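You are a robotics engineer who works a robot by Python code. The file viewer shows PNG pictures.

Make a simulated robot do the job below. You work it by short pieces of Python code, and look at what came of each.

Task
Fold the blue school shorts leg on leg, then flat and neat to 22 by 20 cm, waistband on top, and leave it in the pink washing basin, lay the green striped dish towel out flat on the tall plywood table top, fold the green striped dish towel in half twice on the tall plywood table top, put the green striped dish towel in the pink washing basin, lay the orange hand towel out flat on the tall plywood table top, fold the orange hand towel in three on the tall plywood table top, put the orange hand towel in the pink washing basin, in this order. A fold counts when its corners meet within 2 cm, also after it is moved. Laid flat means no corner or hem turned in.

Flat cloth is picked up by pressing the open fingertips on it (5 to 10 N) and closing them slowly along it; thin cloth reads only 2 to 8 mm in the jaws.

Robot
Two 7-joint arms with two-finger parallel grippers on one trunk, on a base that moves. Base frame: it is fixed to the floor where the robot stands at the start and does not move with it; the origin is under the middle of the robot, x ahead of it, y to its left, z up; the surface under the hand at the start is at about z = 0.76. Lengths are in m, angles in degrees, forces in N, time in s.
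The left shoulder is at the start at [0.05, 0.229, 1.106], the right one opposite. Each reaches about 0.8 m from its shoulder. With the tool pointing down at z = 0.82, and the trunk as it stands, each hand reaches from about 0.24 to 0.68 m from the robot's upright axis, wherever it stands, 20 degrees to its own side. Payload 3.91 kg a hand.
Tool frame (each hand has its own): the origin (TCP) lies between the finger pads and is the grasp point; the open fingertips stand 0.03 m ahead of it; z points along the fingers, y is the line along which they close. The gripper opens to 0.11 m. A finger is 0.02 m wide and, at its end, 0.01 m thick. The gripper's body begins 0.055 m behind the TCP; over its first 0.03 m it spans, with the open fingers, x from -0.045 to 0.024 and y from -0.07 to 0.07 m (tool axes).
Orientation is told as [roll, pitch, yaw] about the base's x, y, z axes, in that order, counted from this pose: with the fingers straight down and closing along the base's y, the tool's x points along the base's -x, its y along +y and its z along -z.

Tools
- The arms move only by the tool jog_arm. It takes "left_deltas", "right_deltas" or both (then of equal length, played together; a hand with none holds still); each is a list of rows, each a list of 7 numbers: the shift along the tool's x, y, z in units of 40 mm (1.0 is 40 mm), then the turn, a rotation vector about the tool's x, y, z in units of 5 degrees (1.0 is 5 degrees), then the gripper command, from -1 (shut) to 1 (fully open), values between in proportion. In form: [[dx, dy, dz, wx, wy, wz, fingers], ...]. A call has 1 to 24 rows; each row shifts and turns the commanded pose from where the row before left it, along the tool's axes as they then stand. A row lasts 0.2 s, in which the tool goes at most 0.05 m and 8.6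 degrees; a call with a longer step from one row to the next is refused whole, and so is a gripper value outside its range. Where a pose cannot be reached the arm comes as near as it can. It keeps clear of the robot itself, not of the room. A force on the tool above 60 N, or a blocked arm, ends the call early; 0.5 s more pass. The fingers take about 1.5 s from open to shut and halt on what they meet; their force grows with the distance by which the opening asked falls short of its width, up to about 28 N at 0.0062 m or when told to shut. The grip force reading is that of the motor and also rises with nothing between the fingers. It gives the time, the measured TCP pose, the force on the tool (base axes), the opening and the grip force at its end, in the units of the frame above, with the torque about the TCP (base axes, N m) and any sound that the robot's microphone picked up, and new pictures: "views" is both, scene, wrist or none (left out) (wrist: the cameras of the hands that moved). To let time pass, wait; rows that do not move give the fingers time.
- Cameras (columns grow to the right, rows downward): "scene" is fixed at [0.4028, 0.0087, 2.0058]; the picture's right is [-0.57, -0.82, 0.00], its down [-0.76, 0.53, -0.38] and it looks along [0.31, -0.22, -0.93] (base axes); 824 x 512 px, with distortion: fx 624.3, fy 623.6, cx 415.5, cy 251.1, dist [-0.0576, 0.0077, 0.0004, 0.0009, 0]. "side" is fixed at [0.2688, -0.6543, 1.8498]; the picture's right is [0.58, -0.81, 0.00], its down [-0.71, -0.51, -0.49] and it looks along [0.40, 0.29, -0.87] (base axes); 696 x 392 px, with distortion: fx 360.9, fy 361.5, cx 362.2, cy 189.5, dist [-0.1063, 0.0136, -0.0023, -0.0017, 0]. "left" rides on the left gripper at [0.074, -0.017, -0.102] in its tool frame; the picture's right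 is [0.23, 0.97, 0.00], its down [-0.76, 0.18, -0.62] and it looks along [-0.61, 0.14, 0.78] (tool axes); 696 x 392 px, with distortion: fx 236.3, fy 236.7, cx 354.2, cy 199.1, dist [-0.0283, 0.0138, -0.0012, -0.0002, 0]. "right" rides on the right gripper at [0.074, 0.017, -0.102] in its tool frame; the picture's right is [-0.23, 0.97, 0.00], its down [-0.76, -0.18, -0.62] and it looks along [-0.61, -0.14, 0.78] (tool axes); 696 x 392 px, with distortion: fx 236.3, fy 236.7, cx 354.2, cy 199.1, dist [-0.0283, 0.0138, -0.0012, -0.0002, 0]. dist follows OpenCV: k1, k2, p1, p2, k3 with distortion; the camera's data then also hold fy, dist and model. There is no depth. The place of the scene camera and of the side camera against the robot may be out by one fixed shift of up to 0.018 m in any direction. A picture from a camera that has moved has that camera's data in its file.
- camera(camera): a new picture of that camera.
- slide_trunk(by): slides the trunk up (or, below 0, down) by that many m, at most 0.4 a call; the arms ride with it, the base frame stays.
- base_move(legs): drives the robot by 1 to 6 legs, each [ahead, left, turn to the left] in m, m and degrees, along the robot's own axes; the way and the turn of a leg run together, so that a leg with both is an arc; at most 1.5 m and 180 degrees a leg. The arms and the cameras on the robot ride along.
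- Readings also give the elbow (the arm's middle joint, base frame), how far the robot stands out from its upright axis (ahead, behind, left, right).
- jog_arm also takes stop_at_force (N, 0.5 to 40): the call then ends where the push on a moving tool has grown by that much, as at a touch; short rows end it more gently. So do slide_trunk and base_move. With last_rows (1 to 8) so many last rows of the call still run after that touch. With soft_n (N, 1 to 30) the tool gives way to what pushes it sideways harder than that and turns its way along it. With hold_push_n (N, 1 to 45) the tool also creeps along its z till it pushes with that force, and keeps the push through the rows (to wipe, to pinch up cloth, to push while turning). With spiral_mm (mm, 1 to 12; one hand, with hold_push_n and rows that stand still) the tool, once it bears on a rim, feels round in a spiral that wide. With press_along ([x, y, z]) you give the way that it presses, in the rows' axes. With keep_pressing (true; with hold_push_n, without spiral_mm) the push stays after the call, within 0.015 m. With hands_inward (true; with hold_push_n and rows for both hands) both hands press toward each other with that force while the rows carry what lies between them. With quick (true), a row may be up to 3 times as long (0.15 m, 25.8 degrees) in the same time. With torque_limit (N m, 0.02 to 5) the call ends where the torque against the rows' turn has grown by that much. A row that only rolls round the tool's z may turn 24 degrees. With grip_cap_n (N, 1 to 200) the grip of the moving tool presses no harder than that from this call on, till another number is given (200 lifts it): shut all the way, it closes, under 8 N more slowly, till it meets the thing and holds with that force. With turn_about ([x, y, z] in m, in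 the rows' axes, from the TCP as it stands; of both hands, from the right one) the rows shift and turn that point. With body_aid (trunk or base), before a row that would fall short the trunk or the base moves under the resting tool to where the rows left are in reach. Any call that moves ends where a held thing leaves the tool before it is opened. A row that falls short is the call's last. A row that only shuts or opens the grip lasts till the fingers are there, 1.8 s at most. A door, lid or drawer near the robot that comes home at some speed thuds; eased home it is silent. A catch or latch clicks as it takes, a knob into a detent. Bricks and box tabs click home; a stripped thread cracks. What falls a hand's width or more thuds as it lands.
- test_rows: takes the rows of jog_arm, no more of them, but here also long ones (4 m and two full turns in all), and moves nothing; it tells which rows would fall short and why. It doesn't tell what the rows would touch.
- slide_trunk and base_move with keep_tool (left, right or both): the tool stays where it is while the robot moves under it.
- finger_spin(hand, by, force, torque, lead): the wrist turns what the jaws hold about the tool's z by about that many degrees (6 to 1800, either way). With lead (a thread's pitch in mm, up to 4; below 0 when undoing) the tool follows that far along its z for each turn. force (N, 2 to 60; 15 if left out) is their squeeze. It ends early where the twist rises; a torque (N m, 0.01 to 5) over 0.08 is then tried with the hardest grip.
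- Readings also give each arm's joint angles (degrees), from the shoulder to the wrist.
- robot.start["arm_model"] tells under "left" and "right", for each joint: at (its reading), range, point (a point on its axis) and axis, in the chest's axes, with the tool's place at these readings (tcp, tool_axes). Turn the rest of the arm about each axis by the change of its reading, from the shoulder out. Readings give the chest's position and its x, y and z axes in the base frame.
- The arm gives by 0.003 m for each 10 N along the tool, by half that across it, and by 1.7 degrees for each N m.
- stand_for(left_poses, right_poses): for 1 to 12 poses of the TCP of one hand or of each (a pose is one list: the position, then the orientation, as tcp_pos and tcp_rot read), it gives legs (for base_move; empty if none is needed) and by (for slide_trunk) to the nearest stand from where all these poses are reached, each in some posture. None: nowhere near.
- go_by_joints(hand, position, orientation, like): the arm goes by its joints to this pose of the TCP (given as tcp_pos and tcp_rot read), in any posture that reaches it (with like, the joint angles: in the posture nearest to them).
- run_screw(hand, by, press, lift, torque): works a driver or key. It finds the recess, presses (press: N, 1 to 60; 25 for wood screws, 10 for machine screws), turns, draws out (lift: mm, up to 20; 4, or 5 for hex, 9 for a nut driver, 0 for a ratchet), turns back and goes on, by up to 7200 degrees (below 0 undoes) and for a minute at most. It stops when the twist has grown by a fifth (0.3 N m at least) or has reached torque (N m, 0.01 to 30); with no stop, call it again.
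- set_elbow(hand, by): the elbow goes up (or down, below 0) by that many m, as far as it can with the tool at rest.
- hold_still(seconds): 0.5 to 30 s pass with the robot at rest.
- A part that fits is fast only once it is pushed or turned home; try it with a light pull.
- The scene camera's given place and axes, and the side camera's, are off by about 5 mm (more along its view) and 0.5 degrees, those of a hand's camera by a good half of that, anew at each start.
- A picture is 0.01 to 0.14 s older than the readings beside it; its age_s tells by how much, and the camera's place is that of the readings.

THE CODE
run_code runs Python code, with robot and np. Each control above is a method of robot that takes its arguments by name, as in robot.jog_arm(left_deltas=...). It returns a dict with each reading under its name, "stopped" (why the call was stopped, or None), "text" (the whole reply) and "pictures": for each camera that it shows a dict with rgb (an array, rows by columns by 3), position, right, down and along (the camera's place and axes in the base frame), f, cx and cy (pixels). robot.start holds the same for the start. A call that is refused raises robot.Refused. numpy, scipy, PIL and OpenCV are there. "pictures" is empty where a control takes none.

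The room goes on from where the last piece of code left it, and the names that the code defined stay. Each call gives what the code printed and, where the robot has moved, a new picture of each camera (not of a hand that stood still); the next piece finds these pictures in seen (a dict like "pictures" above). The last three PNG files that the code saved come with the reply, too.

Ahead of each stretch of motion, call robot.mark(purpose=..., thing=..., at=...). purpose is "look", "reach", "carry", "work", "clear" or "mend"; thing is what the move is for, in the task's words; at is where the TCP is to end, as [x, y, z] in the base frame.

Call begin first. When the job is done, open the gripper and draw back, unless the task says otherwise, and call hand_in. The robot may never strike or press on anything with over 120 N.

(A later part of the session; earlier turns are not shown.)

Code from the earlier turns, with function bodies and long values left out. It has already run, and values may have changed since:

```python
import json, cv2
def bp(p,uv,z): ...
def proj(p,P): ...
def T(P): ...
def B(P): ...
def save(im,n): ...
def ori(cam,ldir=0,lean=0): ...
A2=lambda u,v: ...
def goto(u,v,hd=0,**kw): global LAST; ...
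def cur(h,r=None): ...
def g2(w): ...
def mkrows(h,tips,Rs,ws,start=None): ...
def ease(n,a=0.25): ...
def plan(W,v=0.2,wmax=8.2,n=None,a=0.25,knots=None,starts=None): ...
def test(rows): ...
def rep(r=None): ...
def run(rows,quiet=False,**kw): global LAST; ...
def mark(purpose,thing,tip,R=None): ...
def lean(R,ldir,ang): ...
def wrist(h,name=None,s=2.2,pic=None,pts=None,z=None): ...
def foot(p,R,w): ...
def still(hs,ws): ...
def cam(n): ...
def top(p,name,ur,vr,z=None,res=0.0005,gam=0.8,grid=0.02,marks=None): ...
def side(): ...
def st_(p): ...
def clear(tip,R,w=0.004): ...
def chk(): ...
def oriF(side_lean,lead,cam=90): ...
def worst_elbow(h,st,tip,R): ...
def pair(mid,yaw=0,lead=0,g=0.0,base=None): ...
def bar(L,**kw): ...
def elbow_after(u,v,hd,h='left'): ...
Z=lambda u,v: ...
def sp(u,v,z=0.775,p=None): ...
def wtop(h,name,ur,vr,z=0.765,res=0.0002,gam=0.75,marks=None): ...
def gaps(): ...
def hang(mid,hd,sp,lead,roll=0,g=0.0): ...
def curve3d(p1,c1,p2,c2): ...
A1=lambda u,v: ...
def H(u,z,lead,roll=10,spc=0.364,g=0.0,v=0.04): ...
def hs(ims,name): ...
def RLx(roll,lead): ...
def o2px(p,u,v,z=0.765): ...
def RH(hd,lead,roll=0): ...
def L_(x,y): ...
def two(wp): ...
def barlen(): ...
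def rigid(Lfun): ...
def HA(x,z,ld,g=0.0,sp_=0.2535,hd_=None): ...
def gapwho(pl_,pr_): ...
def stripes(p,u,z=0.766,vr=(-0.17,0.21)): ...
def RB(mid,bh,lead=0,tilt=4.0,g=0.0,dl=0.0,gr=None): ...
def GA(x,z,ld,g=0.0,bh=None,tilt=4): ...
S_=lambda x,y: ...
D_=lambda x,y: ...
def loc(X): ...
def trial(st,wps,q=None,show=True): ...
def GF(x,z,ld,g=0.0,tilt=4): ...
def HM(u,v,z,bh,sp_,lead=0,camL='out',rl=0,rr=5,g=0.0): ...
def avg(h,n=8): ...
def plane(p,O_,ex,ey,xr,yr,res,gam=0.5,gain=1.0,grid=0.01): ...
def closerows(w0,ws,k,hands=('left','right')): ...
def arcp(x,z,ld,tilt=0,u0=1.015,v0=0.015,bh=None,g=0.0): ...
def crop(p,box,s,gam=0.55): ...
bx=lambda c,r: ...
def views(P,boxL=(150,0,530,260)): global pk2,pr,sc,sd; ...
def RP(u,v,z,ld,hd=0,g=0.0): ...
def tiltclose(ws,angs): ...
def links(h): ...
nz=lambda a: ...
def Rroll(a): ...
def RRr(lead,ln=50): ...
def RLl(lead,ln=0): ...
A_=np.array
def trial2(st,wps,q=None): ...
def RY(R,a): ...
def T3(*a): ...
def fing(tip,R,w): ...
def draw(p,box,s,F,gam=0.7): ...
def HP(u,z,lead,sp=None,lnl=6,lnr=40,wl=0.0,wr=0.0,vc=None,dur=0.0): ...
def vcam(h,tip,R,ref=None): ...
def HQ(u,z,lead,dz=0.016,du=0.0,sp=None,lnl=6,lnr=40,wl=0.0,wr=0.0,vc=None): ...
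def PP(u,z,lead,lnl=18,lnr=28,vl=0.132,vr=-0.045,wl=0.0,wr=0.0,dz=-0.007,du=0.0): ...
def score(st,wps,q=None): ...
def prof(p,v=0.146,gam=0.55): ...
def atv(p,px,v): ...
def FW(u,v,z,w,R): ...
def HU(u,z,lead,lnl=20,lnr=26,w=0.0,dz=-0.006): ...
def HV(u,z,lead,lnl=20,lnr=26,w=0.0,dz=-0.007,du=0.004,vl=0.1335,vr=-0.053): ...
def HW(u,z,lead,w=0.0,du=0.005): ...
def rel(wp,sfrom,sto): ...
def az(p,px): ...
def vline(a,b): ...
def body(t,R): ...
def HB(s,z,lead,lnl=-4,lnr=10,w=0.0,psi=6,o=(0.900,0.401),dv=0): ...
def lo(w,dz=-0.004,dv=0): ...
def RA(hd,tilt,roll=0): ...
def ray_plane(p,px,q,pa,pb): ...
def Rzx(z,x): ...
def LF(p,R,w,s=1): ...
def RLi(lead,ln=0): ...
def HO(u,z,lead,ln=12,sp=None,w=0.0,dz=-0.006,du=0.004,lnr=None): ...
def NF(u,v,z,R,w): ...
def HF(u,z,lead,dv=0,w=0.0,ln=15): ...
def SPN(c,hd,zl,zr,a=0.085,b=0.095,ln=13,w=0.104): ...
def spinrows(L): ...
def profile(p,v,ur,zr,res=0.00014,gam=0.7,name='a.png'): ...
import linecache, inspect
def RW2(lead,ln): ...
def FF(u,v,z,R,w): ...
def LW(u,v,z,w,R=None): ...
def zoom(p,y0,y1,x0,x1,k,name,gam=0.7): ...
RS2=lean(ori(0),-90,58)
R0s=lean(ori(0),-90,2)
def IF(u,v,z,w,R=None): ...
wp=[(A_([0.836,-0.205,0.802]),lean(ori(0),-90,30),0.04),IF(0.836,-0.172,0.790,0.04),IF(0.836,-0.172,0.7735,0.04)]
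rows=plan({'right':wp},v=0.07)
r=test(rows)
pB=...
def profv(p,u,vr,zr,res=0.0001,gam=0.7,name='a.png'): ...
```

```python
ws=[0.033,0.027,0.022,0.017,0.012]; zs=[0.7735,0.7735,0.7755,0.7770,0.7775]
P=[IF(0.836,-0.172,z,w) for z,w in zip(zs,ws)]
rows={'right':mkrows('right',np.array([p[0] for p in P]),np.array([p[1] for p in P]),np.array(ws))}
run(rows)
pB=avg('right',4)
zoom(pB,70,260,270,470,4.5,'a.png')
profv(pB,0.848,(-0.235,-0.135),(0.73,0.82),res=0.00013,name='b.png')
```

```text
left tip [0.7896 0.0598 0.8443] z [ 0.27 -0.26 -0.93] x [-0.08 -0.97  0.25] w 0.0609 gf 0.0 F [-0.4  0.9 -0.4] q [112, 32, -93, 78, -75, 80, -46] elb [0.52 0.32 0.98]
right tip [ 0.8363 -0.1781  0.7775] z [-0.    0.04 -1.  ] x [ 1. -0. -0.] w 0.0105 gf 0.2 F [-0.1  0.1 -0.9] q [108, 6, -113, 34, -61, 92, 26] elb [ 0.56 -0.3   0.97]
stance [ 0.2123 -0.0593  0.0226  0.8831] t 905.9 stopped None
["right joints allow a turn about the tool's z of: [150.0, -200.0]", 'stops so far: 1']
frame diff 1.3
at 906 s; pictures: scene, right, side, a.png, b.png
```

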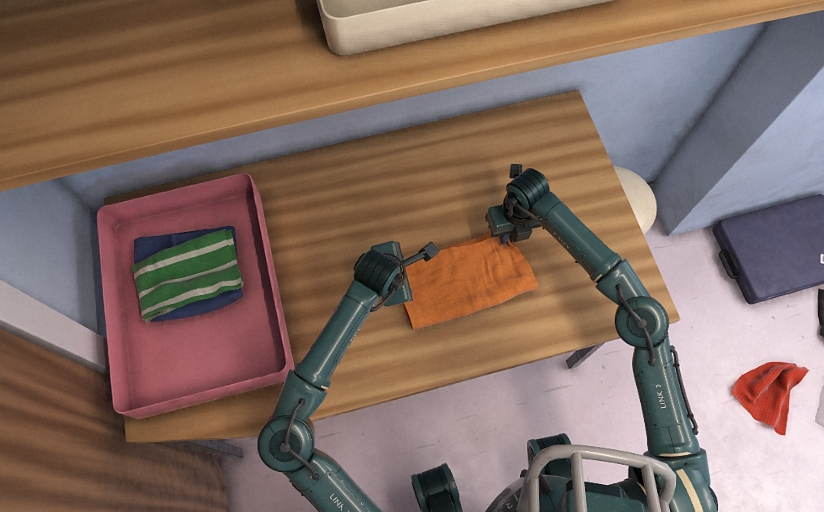

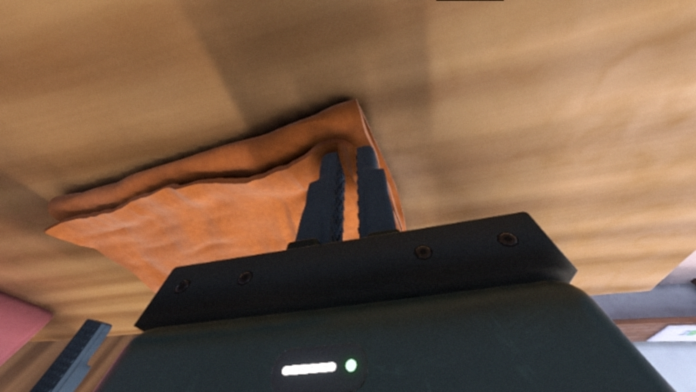

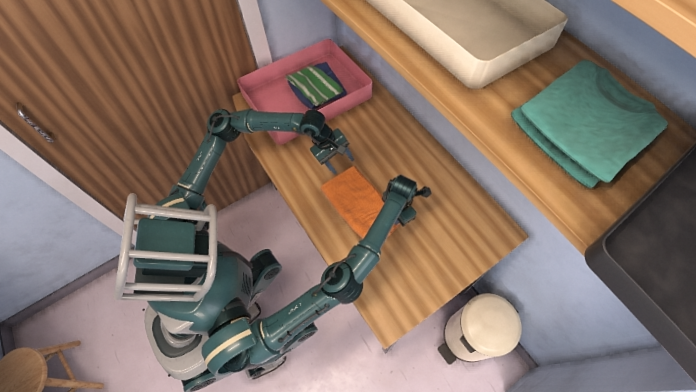

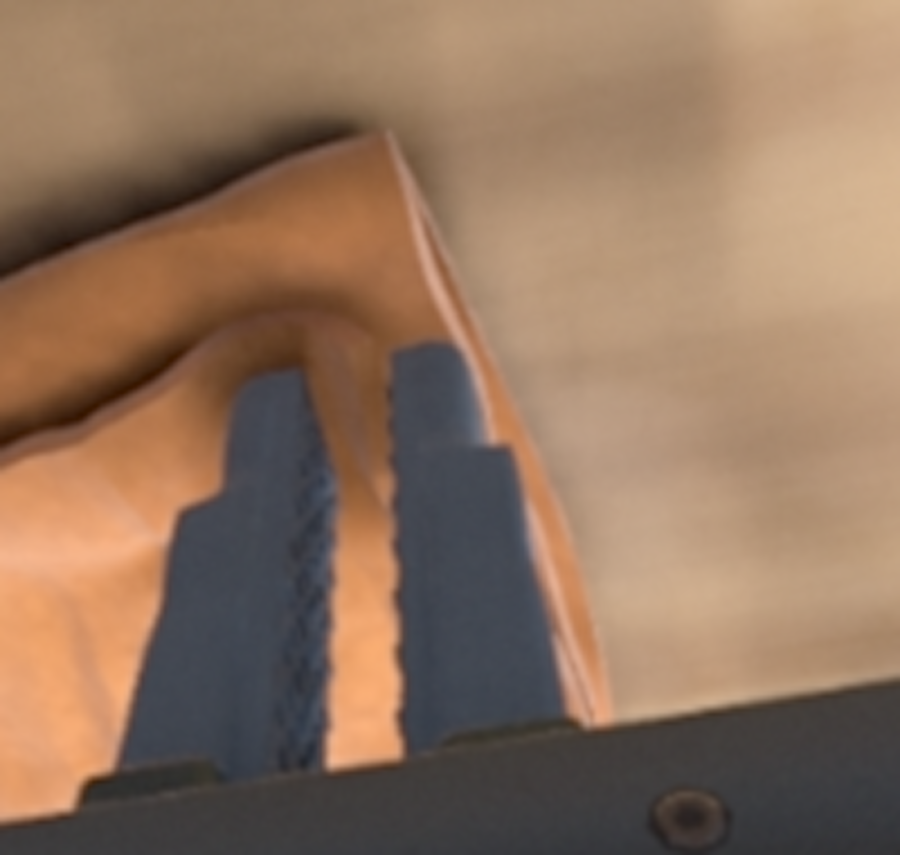

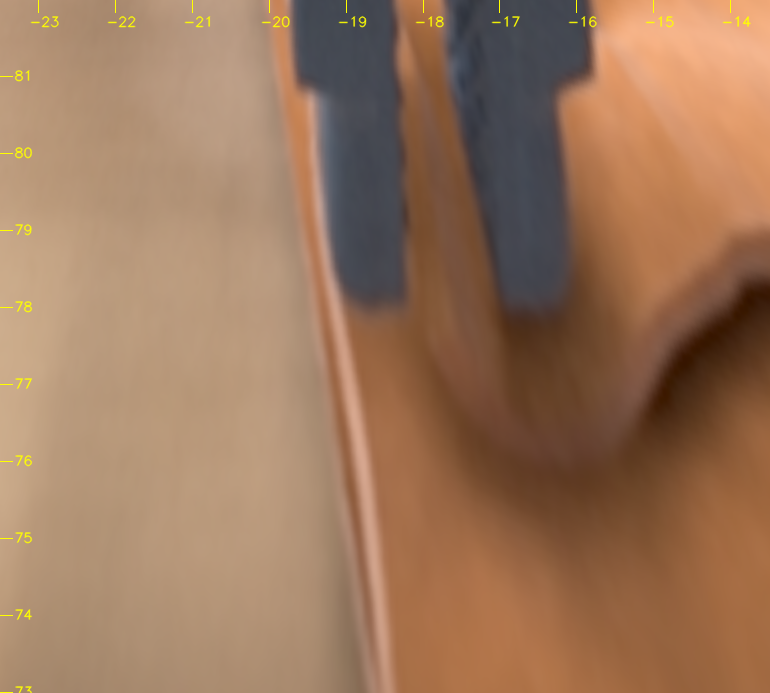

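```python
P=[IF(0.836,-0.173,0.7755,0.003)]
rows={'right':mkrows('right',np.array([p[0] for p in P]),np.array([p[1] for p in P]),np.array([0.0]))}
rows['right']+= [[0,0,0,0,0,0,-1]]*2
run(rows)
pB=avg('right',3)
zoom(pB,70,260,270,470,4.5,'a.png')
```

```text
left tip [0.7896 0.0598 0.8443] z [ 0.27 -0.26 -0.93] x [-0.08 -0.97  0.25] w 0.0609 gf 0.2 F [-0.7  1.  -0.4] q [112, 32, -93, 78, -75, 80, -46] elb [0.52 0.32 0.98]
right tip [ 0.8361 -0.175   0.7755] z [-0.    0.04 -1.  ] x [ 1. -0. -0.] w 0.0024 gf 28.2 F [-0.2  0.  -0.5] q [108, 5, -113, 34, -61, 92, 26] elb [ 0.56 -0.3   0.97]
stance [ 0.2123 -0.0593  0.0226  0.8831] t 906.5 stopped None
["right joints allow a turn about the tool's z of: [150.0, -200.0]", 'stops so far: 1']
frame diff 10.99
at 907 s; pictures: scene, right, side, a.png
```

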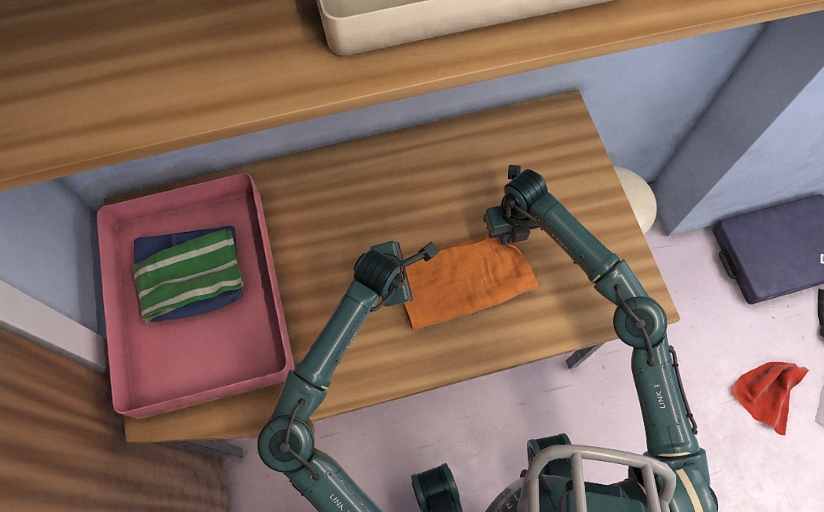

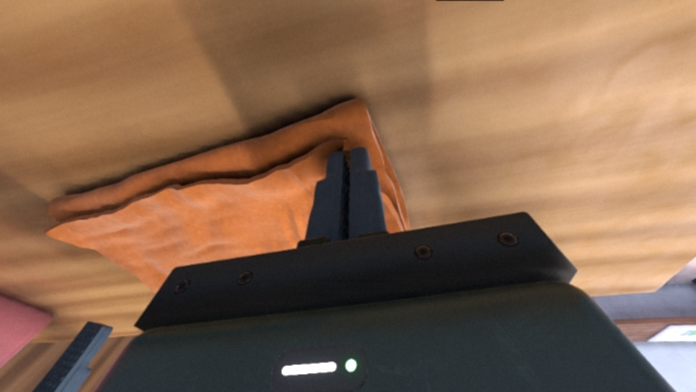

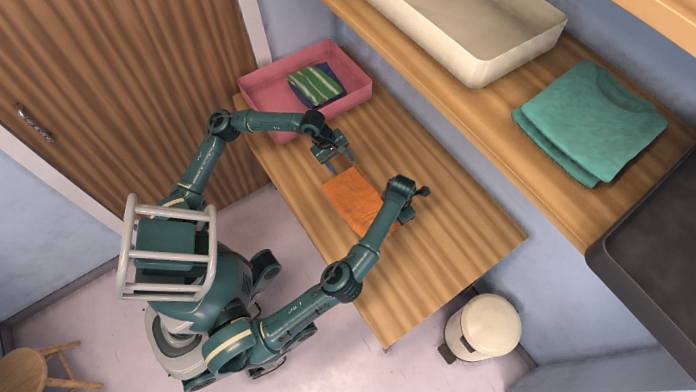

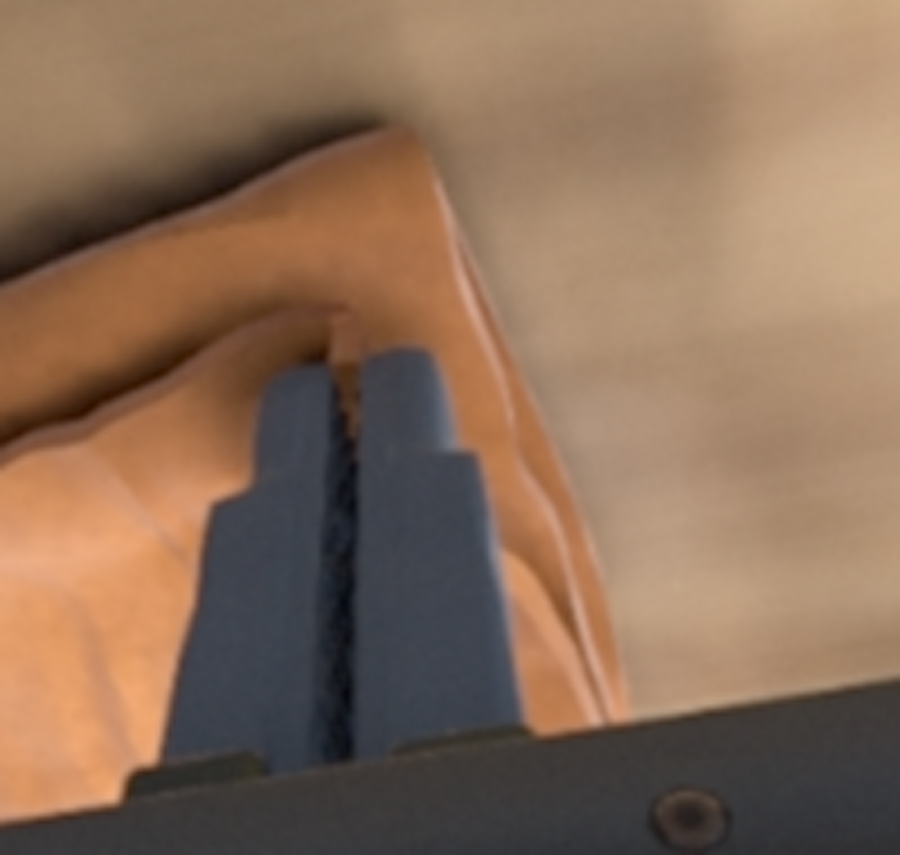

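```python
R45=lean(ori(0),-90,48)
wp=[(A_([0.838,-0.182,0.791]),lean(ori(0),-90,16),0.0),(A_([0.848,-0.191,0.794]),lean(ori(0),-90,36),0.0),(A_([0.854,-0.194,0.787]),R45,0.0)]
mark('mend','orange hand towel',wp[-1][0],R45)
rows=plan({'right':wp},v=0.05)
r=test(rows); print(r['text'][:100])
if 'every row' in r['text']:
    run(rows)
    pB=avg('right',4)
    top(avg('scene',4),'b.png',(0.68,0.92),(-0.26,0.08),z=0.776,res=0.0004)
    zoom(pB,40,260,270,470,4.5,'a.png')
```

```text
8 rows: every row is in reach
every row is in reach
left tip [0.7897 0.0599 0.8442] z [ 0.27 -0.26 -0.93] x [-0.08 -0.97  0.25] w 0.0609 gf 0.1 F [-0.6  0.7 -0.3] q [112, 32, -93, 78, -75, 80, -46] elb [0.52 0.32 0.98]
right tip [ 0.8538 -0.1935  0.7862] z [-0.    0.74 -0.67] x [1. 0. 0.] w 0.0024 gf 27.5 F [ 1.1 -0.   1. ] q [96, 22, -92, 31, -40, 86, 9] elb [ 0.56 -0.39  0.91]
stance [ 0.2124 -0.0593  0.0226  0.8831] t 908.9 stopped None
["right joints allow a turn about the tool's z of: [170.0, -180.0]", 'stops so far: 1']
frame diff 2.25
frame diff 1.62
at 909 s; pictures: scene, right, side, b.png, a.png
```

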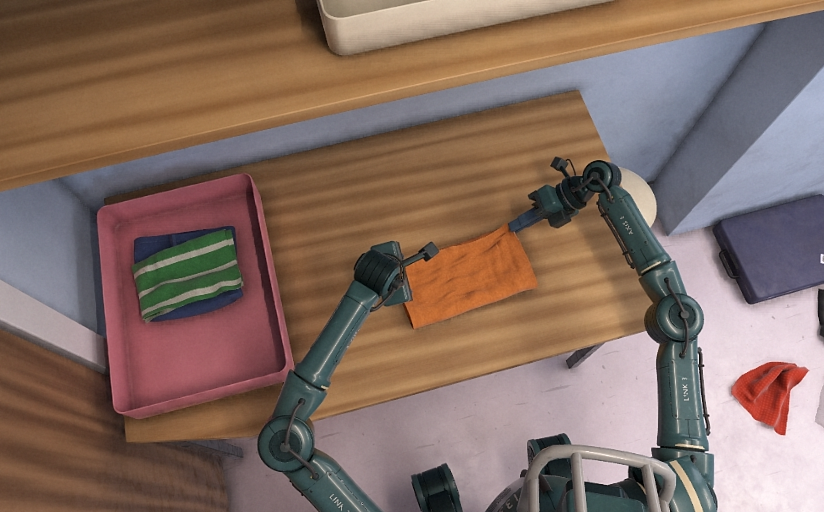

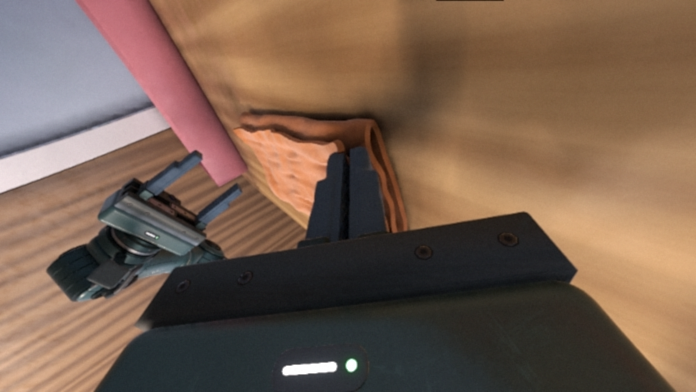

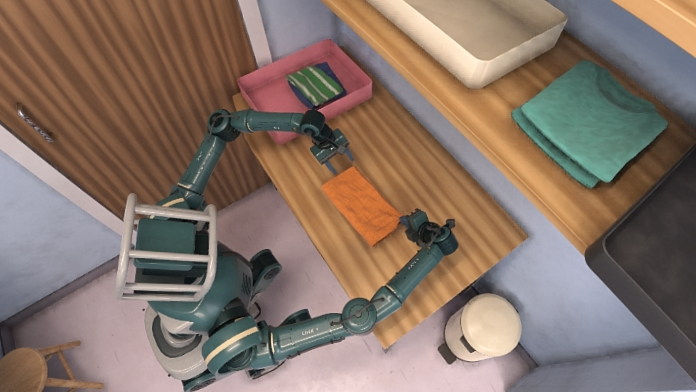

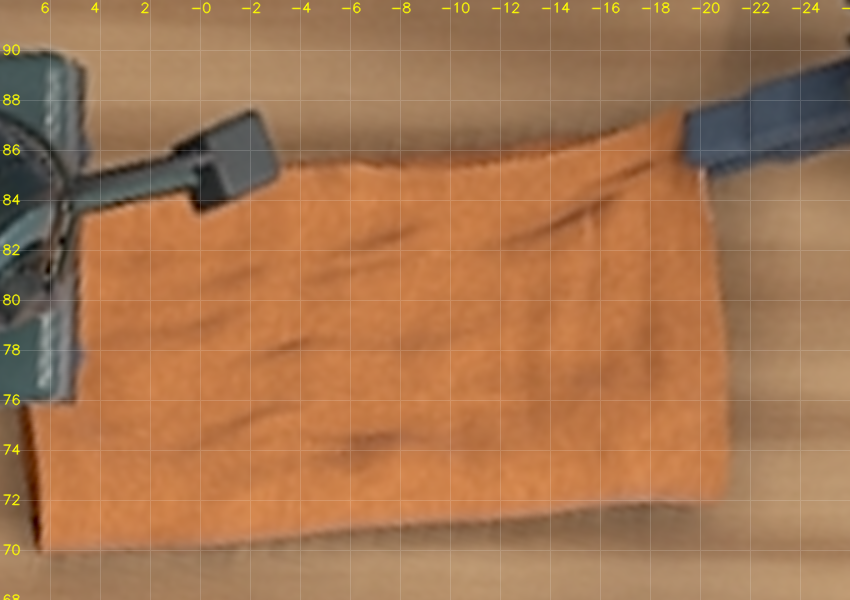

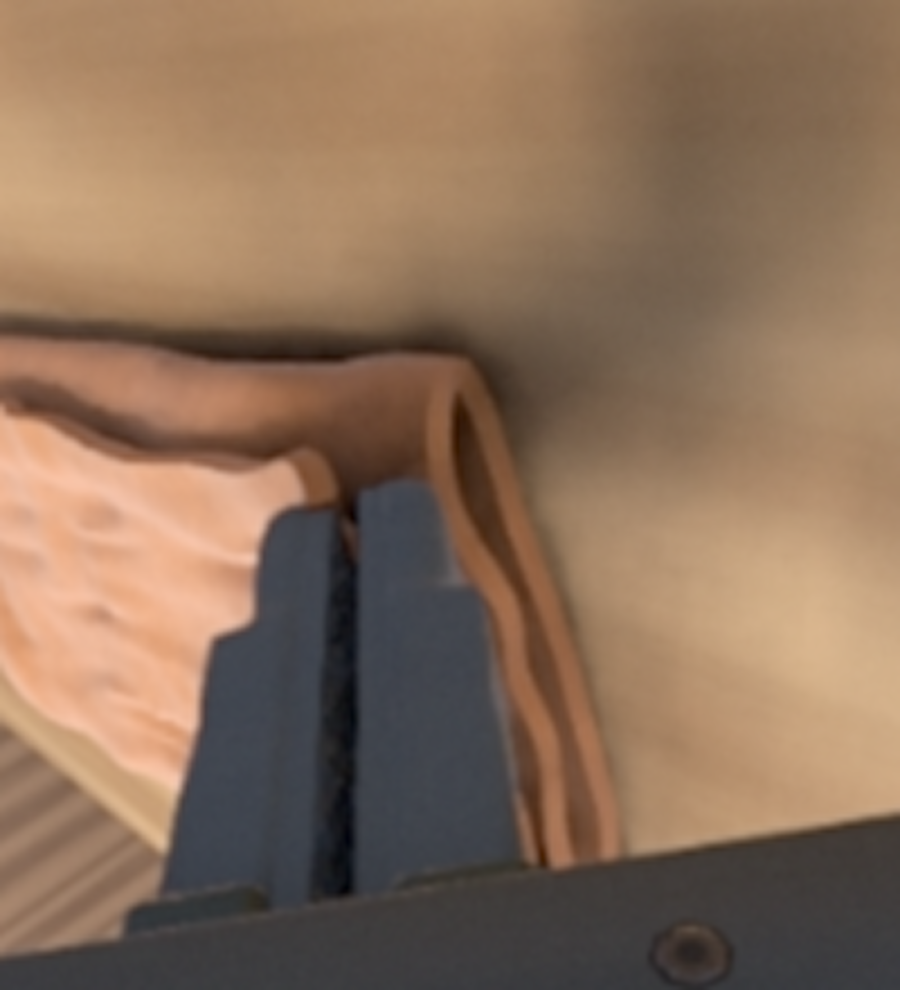

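```python
print('fold1 apex',T(np.asarray(bp(pB,[372.2,120],0.764)).ravel()))
def pix(h,tip,R,P):
    c=tip-R[:,2]*0.03+R@A_([0.074,0.017 if h=='right' else -0.017,-0.102]); s=1 if h=='right' else -1
    ax=np.array([[-0.23*s,0.97,0],[-0.76,-0.18*s,-0.62],[-0.61,-0.14*s,0.78]]); q=(A_(P)-c)@R@ax.T
    return (q[...,:2]/q[...,2:]*236.5+[354.2,199.1]).round(0)
tip=A_([0.858,-0.1935,0.786])
for yaw in(0,15,25,35):
  for ld in (0,-12):
    R=RY(lean(R45,180,ld),yaw); print(yaw,ld,pix('right',tip,R,[[0.72,-0.206,0.766],[0.742,-0.205,0.765],[0.869,-0.194,0.765]]).tolist())
profile(pB,-0.200,(0.72,0.89),(0.745,0.80),res=0.00014,name='c.png')
```

```text
fold1 apex [ 0.8724 -0.192   0.764 ]
0 0 [[409.0, 275.0], [407.0, 261.0], [375.0, 133.0]]
0 -12 [[426.0, 253.0], [422.0, 240.0], [371.0, 129.0]]
15 0 [[383.0, 256.0], [383.0, 245.0], [378.0, 135.0]]
15 -12 [[398.0, 236.0], [397.0, 227.0], [374.0, 131.0]]
25 0 [[367.0, 243.0], [369.0, 233.0], [381.0, 136.0]]
25 -12 [[382.0, 224.0], [382.0, 217.0], [377.0, 132.0]]
35 0 [[352.0, 228.0], [356.0, 221.0], [383.0, 138.0]]
35 -12 [[366.0, 212.0], [368.0, 206.0], [379.0, 134.0]]
at 909 s; pictures: c.png
```

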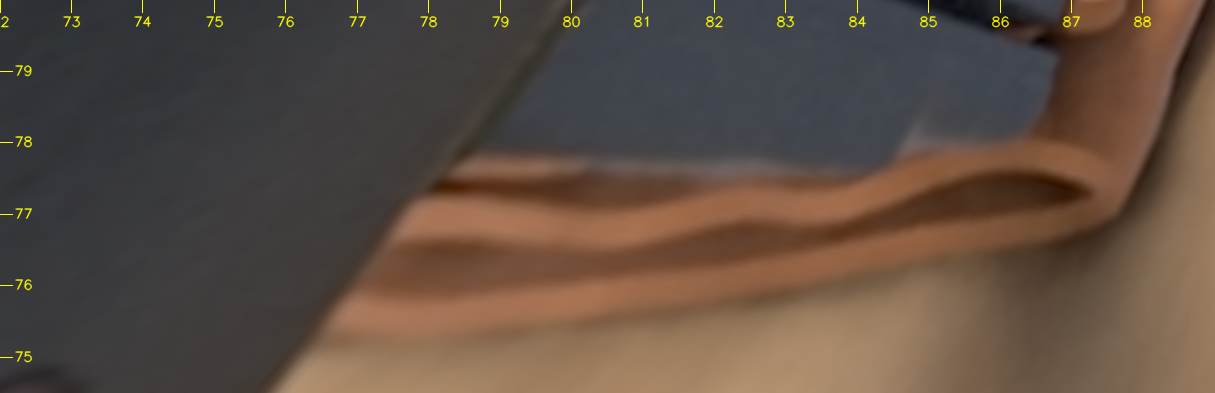

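```python
for tip,ln,yaw,w in[((0.785,-0.225,0.815),50,10,0.08),((0.785,-0.225,0.815),50,20,0.09),((0.79,-0.235,0.82),55,25,0.09),((0.78,-0.22,0.81),45,30,0.10)]:
    R=RY(lean(ori(0),-90,ln),yaw); tip=A_(tip); y=R[:,1]*np.sign(R[2,1])
    print(tip,ln,yaw,w,'lowtip z',(tip-y*(w/2+0.01))[2].round(3),pix('right',tip,R,[[0.72,-0.206,0.766],[0.742,-0.205,0.765],[0.872,-0.194,0.77],tip-y*w/2+R[:,0]*0.01]).tolist())
mark('mend','orange hand towel',(0.861,-0.194,0.784),R45)
rows=plan({'right':[(A_([0.859,-0.194,0.788]),R45,0.0),(A_([0.861,-0.194,0.7835]),R45,0.0)]},n=3)
run(rows,quiet=True)
top(avg('scene',4),'b.png',(0.68,0.92),(-0.26,0.08),z=0.776,res=0.0004)
pB=avg('right',3); print('fold1 apex px'); zoom(pB,40,260,270,470,4.5,'a.png'); rep()
```

```text
[ 0.785 -0.225  0.815] 50 10 0.08 lowtip z 0.777 [[388.0, 185.0], [387.0, 166.0], [361.0, -34.0], [417.0, 135.0]]
[ 0.785 -0.225  0.815] 50 20 0.09 lowtip z 0.773 [[379.0, 177.0], [381.0, 159.0], [382.0, -48.0], [426.0, 134.0]]
[ 0.79  -0.235  0.82 ] 55 25 0.09 lowtip z 0.775 [[378.0, 166.0], [381.0, 150.0], [391.0, -49.0], [426.0, 134.0]]
[ 0.78 -0.22  0.81] 45 30 0.1 lowtip z 0.768 [[367.0, 171.0], [372.0, 155.0], [410.0, -66.0], [435.0, 132.0]]
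frame diff 1.62
frame diff 3.97
fold1 apex px
left tip [0.7897 0.0599 0.8442] z [ 0.27 -0.26 -0.93] x [-0.08 -0.97  0.25] w 0.0609 gf 0.1 F [-0.5  0.8 -0.3] q [112, 32, -93, 78, -75, 80, -46] elb [0.52 0.32 0.98]
right tip [ 0.8611 -0.1939  0.784 ] z [-0.    0.74 -0.67] x [ 1.  0. -0.] w 0.0024 gf 28.1 F [ 1.1 -0.4  0.9] q [95, 18, -92, 24, -40, 89, 7] elb [ 0.56 -0.37  0.91]
stance [ 0.2123 -0.0594  0.0226  0.8831] t 909.8 stopped None
["right joints allow a turn about the tool's z of: [170.0, -180.0]", 'stops so far: 1']
at 910 s; pictures: scene, right, side, b.png, a.png
```

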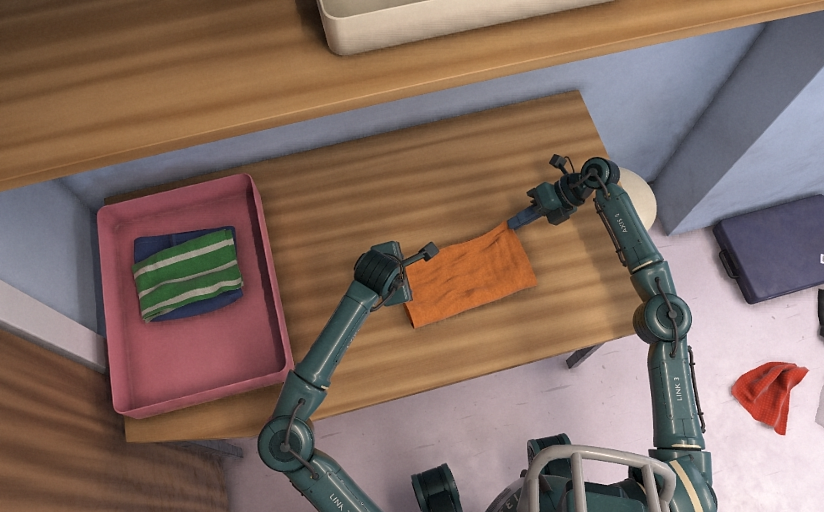

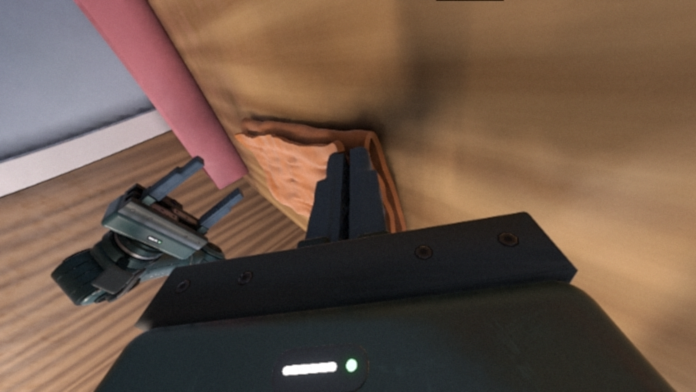

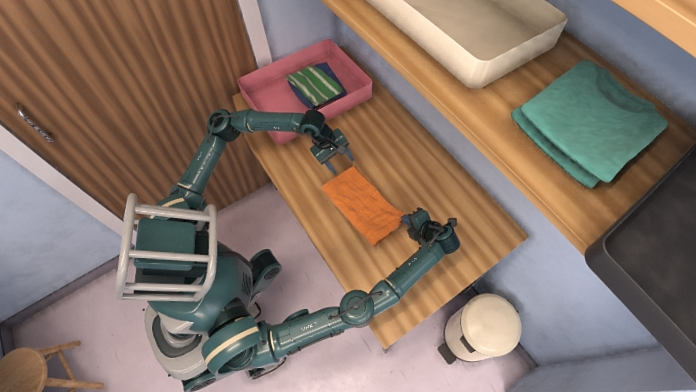

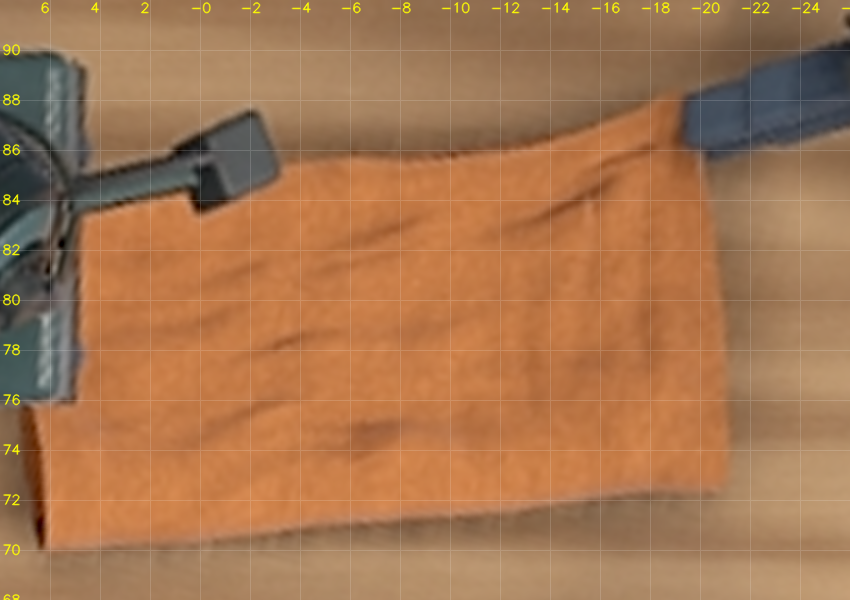

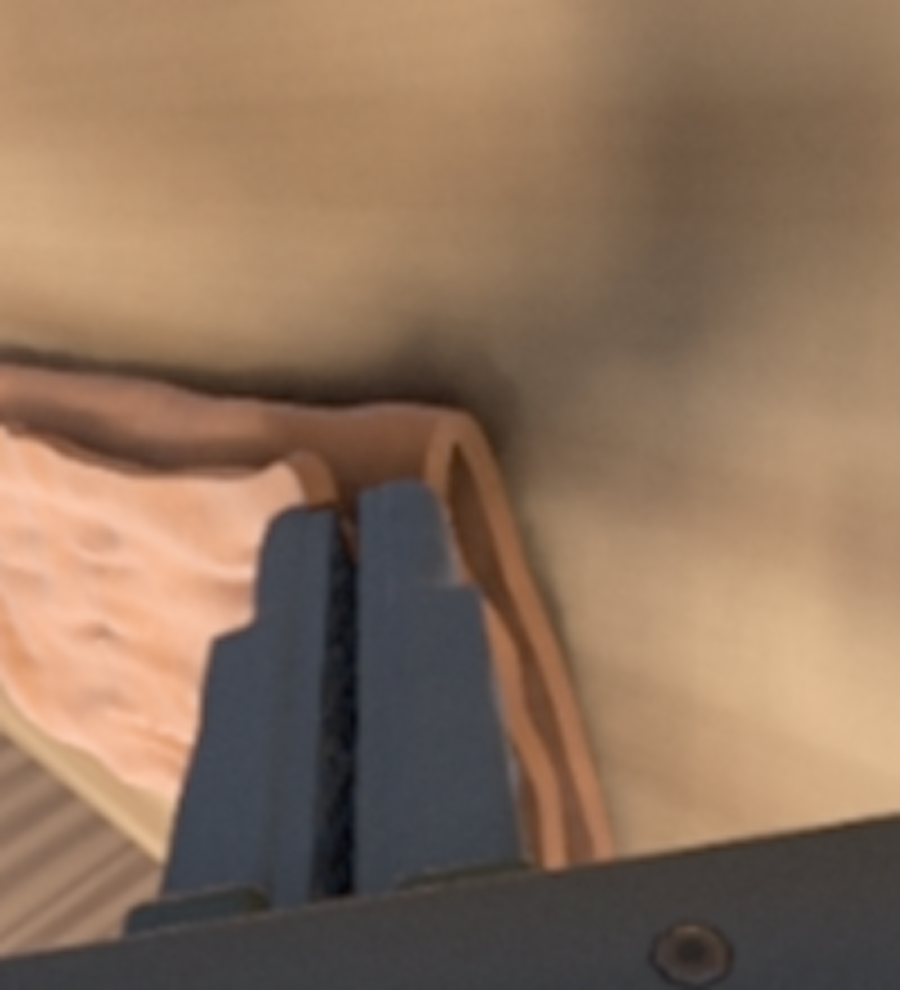

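```python
Rk=RY(lean(ori(0),-90,52),24); tk=A_([0.815,-0.235,0.82])
print(pix('right',tk,Rk,[[0.72,-0.206,0.766],[0.742,-0.205,0.765],[0.875,-0.194,0.77]]).tolist())
mark('clear','orange hand towel',tk,Rk)
t,R=cur('right')
wp=[(t+[0,0.001,0.003],R,0.012),(t+[0,-0.012,0.004],R,0.016),(t+[-0.004,-0.030,0.012],R,0.03),(tk,Rk,0.09)]
rows=plan({'right':wp},v=0.07,knots=[0,0.15,0.32,0.5,1])
r=test(rows); print(r['text'][:100])
if 'every row' in r['text']:
    run(rows); LAST=robot.hold_still(seconds=1.0)
    pB=avg('right',4)
    top(avg('scene',4),'b.png',(0.68,0.92),(-0.26,0.08),z=0.776,res=0.0004)
    profile(pB,-0.201,(0.70,0.89),(0.745,0.80),res=0.00014,name='c.png')
```

```text
[[372.0, 182.0], [375.0, 169.0], [380.0, 9.0]]
9 rows: right hand would fall short: row 6, 7, 8 (row 6: the arm is stretched; short by 0.008 m and 7.0 degrees; no clear posture reaches the last pose from here; it does with the base 0.1 m ahead and 0.0 to the left; it does with the tool turned by [1.0, -18.0, -24.0] degrees about the base axes; with body_aid the robot looks for a place from which the rows are in reach)
right hand would fall short: row 6, 7, 8 (row 6: the arm is stretched; short by 0.008 m and 7.0 degr
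at 910 s; pictures: scene, side
```

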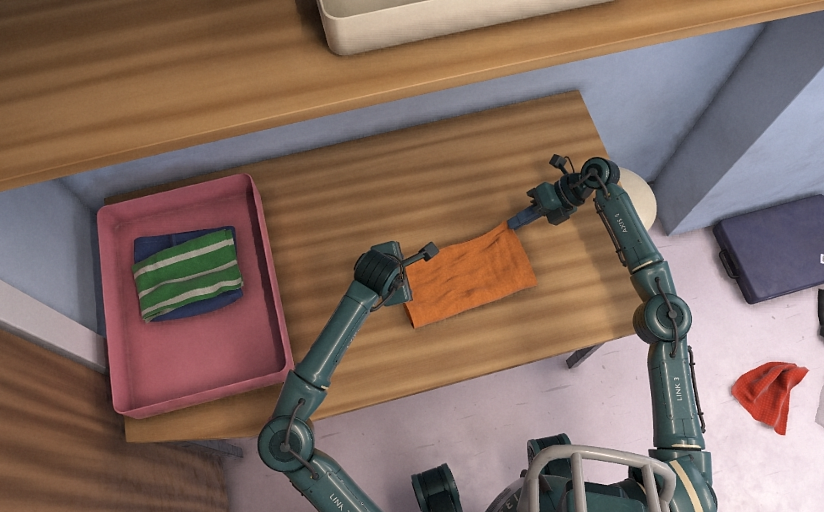

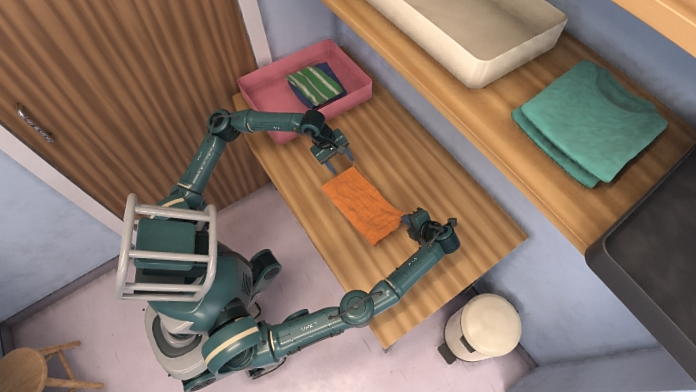

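```python
Rk=RY(lean(ori(0),-90,55),4); tk=A_([0.797,-0.252,0.83])
y=Rk[:,1]*np.sign(Rk[2,1])
print(pix('right',tk,Rk,[[0.72,-0.206,0.766],[0.742,-0.205,0.765],[0.875,-0.194,0.77],tk-y*0.05+Rk[:,0]*0.01]).tolist())
mark('clear','orange hand towel',tk,Rk)
t,R=cur('right')
wp=[(t+[0,0.001,0.003],R,0.012),(t+[0,-0.012,0.004],R,0.016),(t+[-0.006,-0.030,0.012],R,0.03),(tk,Rk,0.10)]
rows=plan({'right':wp},v=0.07,knots=[0,0.15,0.32,0.5,1])
r=test(rows); print(r['text'][:100])
if 'every row' in r['text']:
    run(rows); LAST=robot.hold_still(seconds=1.0)
    pB=avg('right',4)
    top(avg('scene',4),'b.png',(0.68,0.92),(-0.26,0.08),z=0.776,res=0.0004)
    profile(pB,-0.201,(0.70,0.89),(0.745,0.80),res=0.00014,name='c.png')
```

```text
[[391.0, 181.0], [389.0, 163.0], [355.0, -4.0], [435.0, 132.0]]
13 rows: every row is in reach
every row is in reach
left tip [0.7897 0.0598 0.844 ] z [ 0.27 -0.26 -0.93] x [-0.08 -0.97  0.25] w 0.0609 gf 0.1 F [-0.6  0.7 -0.1] q [111, 32, -93, 78, -75, 80, -46] elb [0.52 0.32 0.98]
right tip [ 0.7973 -0.2524  0.8299] z [-0.06  0.82 -0.57] x [1.   0.07 0.  ] w 0.1 gf 0.1 F [ 1.2 -0.2  1.4] q [98, 39, -90, 49, -34, 89, 10] elb [ 0.51 -0.47  0.92]
stance [ 0.2123 -0.0593  0.028   0.8833] t 912.8 stopped None
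["right joints allow a turn about the tool's z of: [180.0, -190.0]", 'stops so far: 1']
frame diff 2.51
frame diff 1.62
at 914 s; pictures: scene, right, side, b.png, c.png
```

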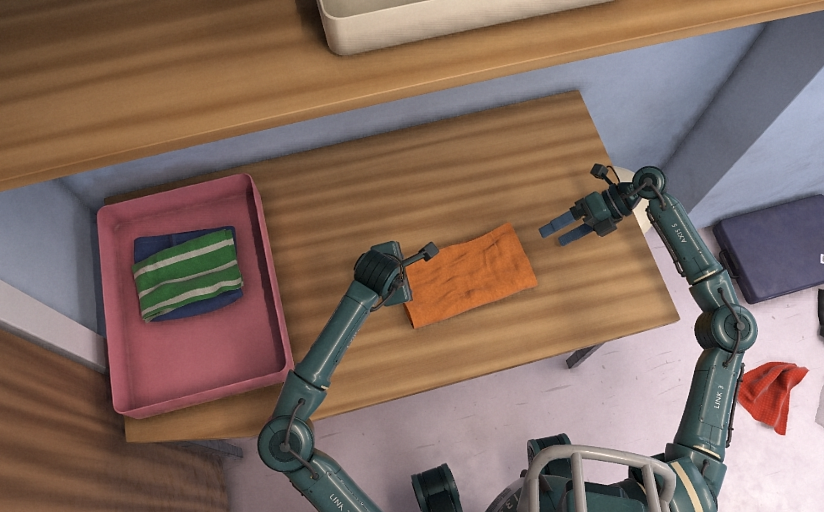

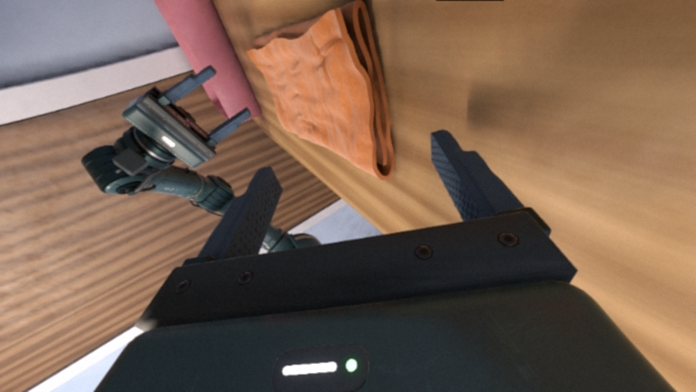

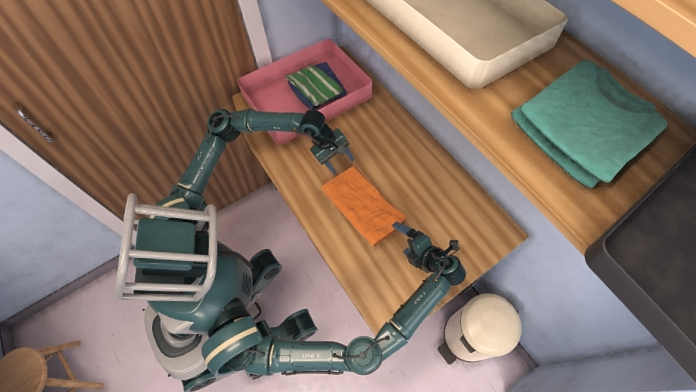

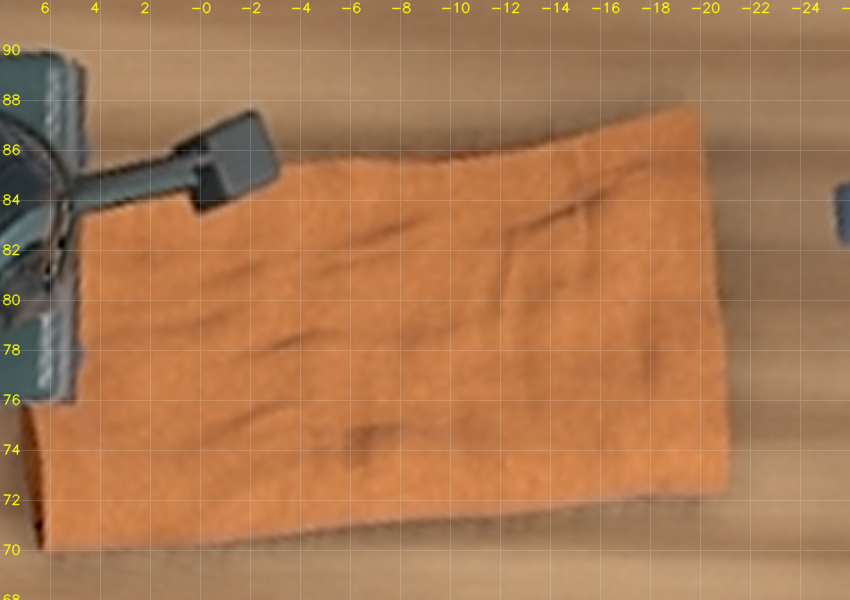

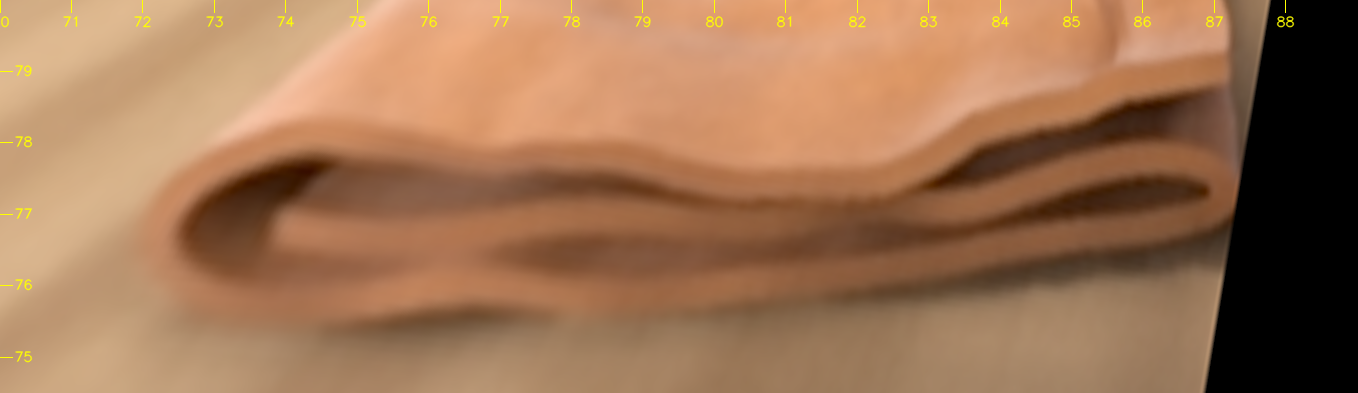

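```python
sc=avg('scene',5); sd=avg('side',5)
a=top(sc,None,(0.62,1.12),(0.27,0.70),z=0.766,res=0.0007); b=top(sc,None,(0.62,1.12),(0.27,0.70),z=0.848,res=0.0007)
save(np.hstack([a,b]),'a.png')
a=top(sd,None,(0.62,1.12),(0.27,0.70),z=0.766,res=0.0007); b=top(sd,None,(0.62,1.12),(0.27,0.70),z=0.848,res=0.0007)
save(np.hstack([a,b]),'b.png')
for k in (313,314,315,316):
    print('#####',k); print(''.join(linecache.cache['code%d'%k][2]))
```

```text
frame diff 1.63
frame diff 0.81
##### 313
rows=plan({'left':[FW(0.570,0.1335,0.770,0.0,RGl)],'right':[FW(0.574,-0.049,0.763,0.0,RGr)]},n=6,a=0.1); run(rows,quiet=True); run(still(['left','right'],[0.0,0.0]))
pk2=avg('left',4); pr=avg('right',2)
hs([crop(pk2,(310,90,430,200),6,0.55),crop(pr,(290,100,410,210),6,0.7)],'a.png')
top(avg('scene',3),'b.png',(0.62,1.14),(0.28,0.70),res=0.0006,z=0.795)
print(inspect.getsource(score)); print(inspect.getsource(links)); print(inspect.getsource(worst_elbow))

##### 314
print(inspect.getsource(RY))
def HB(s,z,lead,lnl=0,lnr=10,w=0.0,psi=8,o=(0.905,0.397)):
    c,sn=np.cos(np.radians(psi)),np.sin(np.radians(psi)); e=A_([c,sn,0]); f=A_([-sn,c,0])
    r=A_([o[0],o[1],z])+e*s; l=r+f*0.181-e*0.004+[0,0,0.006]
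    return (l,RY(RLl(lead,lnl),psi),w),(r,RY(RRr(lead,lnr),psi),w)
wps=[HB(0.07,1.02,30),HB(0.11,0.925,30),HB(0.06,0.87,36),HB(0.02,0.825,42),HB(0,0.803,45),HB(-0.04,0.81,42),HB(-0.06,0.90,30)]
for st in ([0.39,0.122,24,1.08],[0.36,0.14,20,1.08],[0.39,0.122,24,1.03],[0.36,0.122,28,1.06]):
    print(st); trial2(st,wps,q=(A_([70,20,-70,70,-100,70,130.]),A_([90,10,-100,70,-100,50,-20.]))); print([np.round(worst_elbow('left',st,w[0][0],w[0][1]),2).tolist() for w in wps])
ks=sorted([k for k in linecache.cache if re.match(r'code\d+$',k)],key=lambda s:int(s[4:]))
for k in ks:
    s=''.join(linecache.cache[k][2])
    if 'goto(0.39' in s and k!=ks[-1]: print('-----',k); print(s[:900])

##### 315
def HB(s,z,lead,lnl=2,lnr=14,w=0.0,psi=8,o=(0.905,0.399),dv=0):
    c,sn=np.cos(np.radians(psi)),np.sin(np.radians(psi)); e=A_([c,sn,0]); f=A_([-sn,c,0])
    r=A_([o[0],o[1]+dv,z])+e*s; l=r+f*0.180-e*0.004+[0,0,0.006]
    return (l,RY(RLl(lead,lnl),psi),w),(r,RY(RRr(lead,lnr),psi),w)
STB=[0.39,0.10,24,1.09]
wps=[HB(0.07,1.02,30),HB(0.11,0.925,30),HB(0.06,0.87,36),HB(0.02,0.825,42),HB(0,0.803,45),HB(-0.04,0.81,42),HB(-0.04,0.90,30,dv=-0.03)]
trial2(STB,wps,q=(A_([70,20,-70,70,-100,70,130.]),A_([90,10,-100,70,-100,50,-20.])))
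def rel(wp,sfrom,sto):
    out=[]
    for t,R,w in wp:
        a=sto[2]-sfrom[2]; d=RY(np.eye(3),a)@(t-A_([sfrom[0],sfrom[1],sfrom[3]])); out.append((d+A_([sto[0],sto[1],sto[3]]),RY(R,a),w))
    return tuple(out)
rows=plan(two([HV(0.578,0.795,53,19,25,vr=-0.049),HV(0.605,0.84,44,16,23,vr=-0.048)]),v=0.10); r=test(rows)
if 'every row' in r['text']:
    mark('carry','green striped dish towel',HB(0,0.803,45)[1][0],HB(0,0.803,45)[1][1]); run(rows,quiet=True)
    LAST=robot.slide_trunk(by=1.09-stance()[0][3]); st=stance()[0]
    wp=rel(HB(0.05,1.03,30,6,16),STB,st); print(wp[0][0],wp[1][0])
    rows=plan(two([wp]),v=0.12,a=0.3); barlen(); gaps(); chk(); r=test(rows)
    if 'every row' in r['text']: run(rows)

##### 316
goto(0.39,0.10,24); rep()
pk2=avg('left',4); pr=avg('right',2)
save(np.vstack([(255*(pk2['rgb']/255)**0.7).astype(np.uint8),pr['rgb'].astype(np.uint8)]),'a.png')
at 914 s; pictures: a.png, b.png
```

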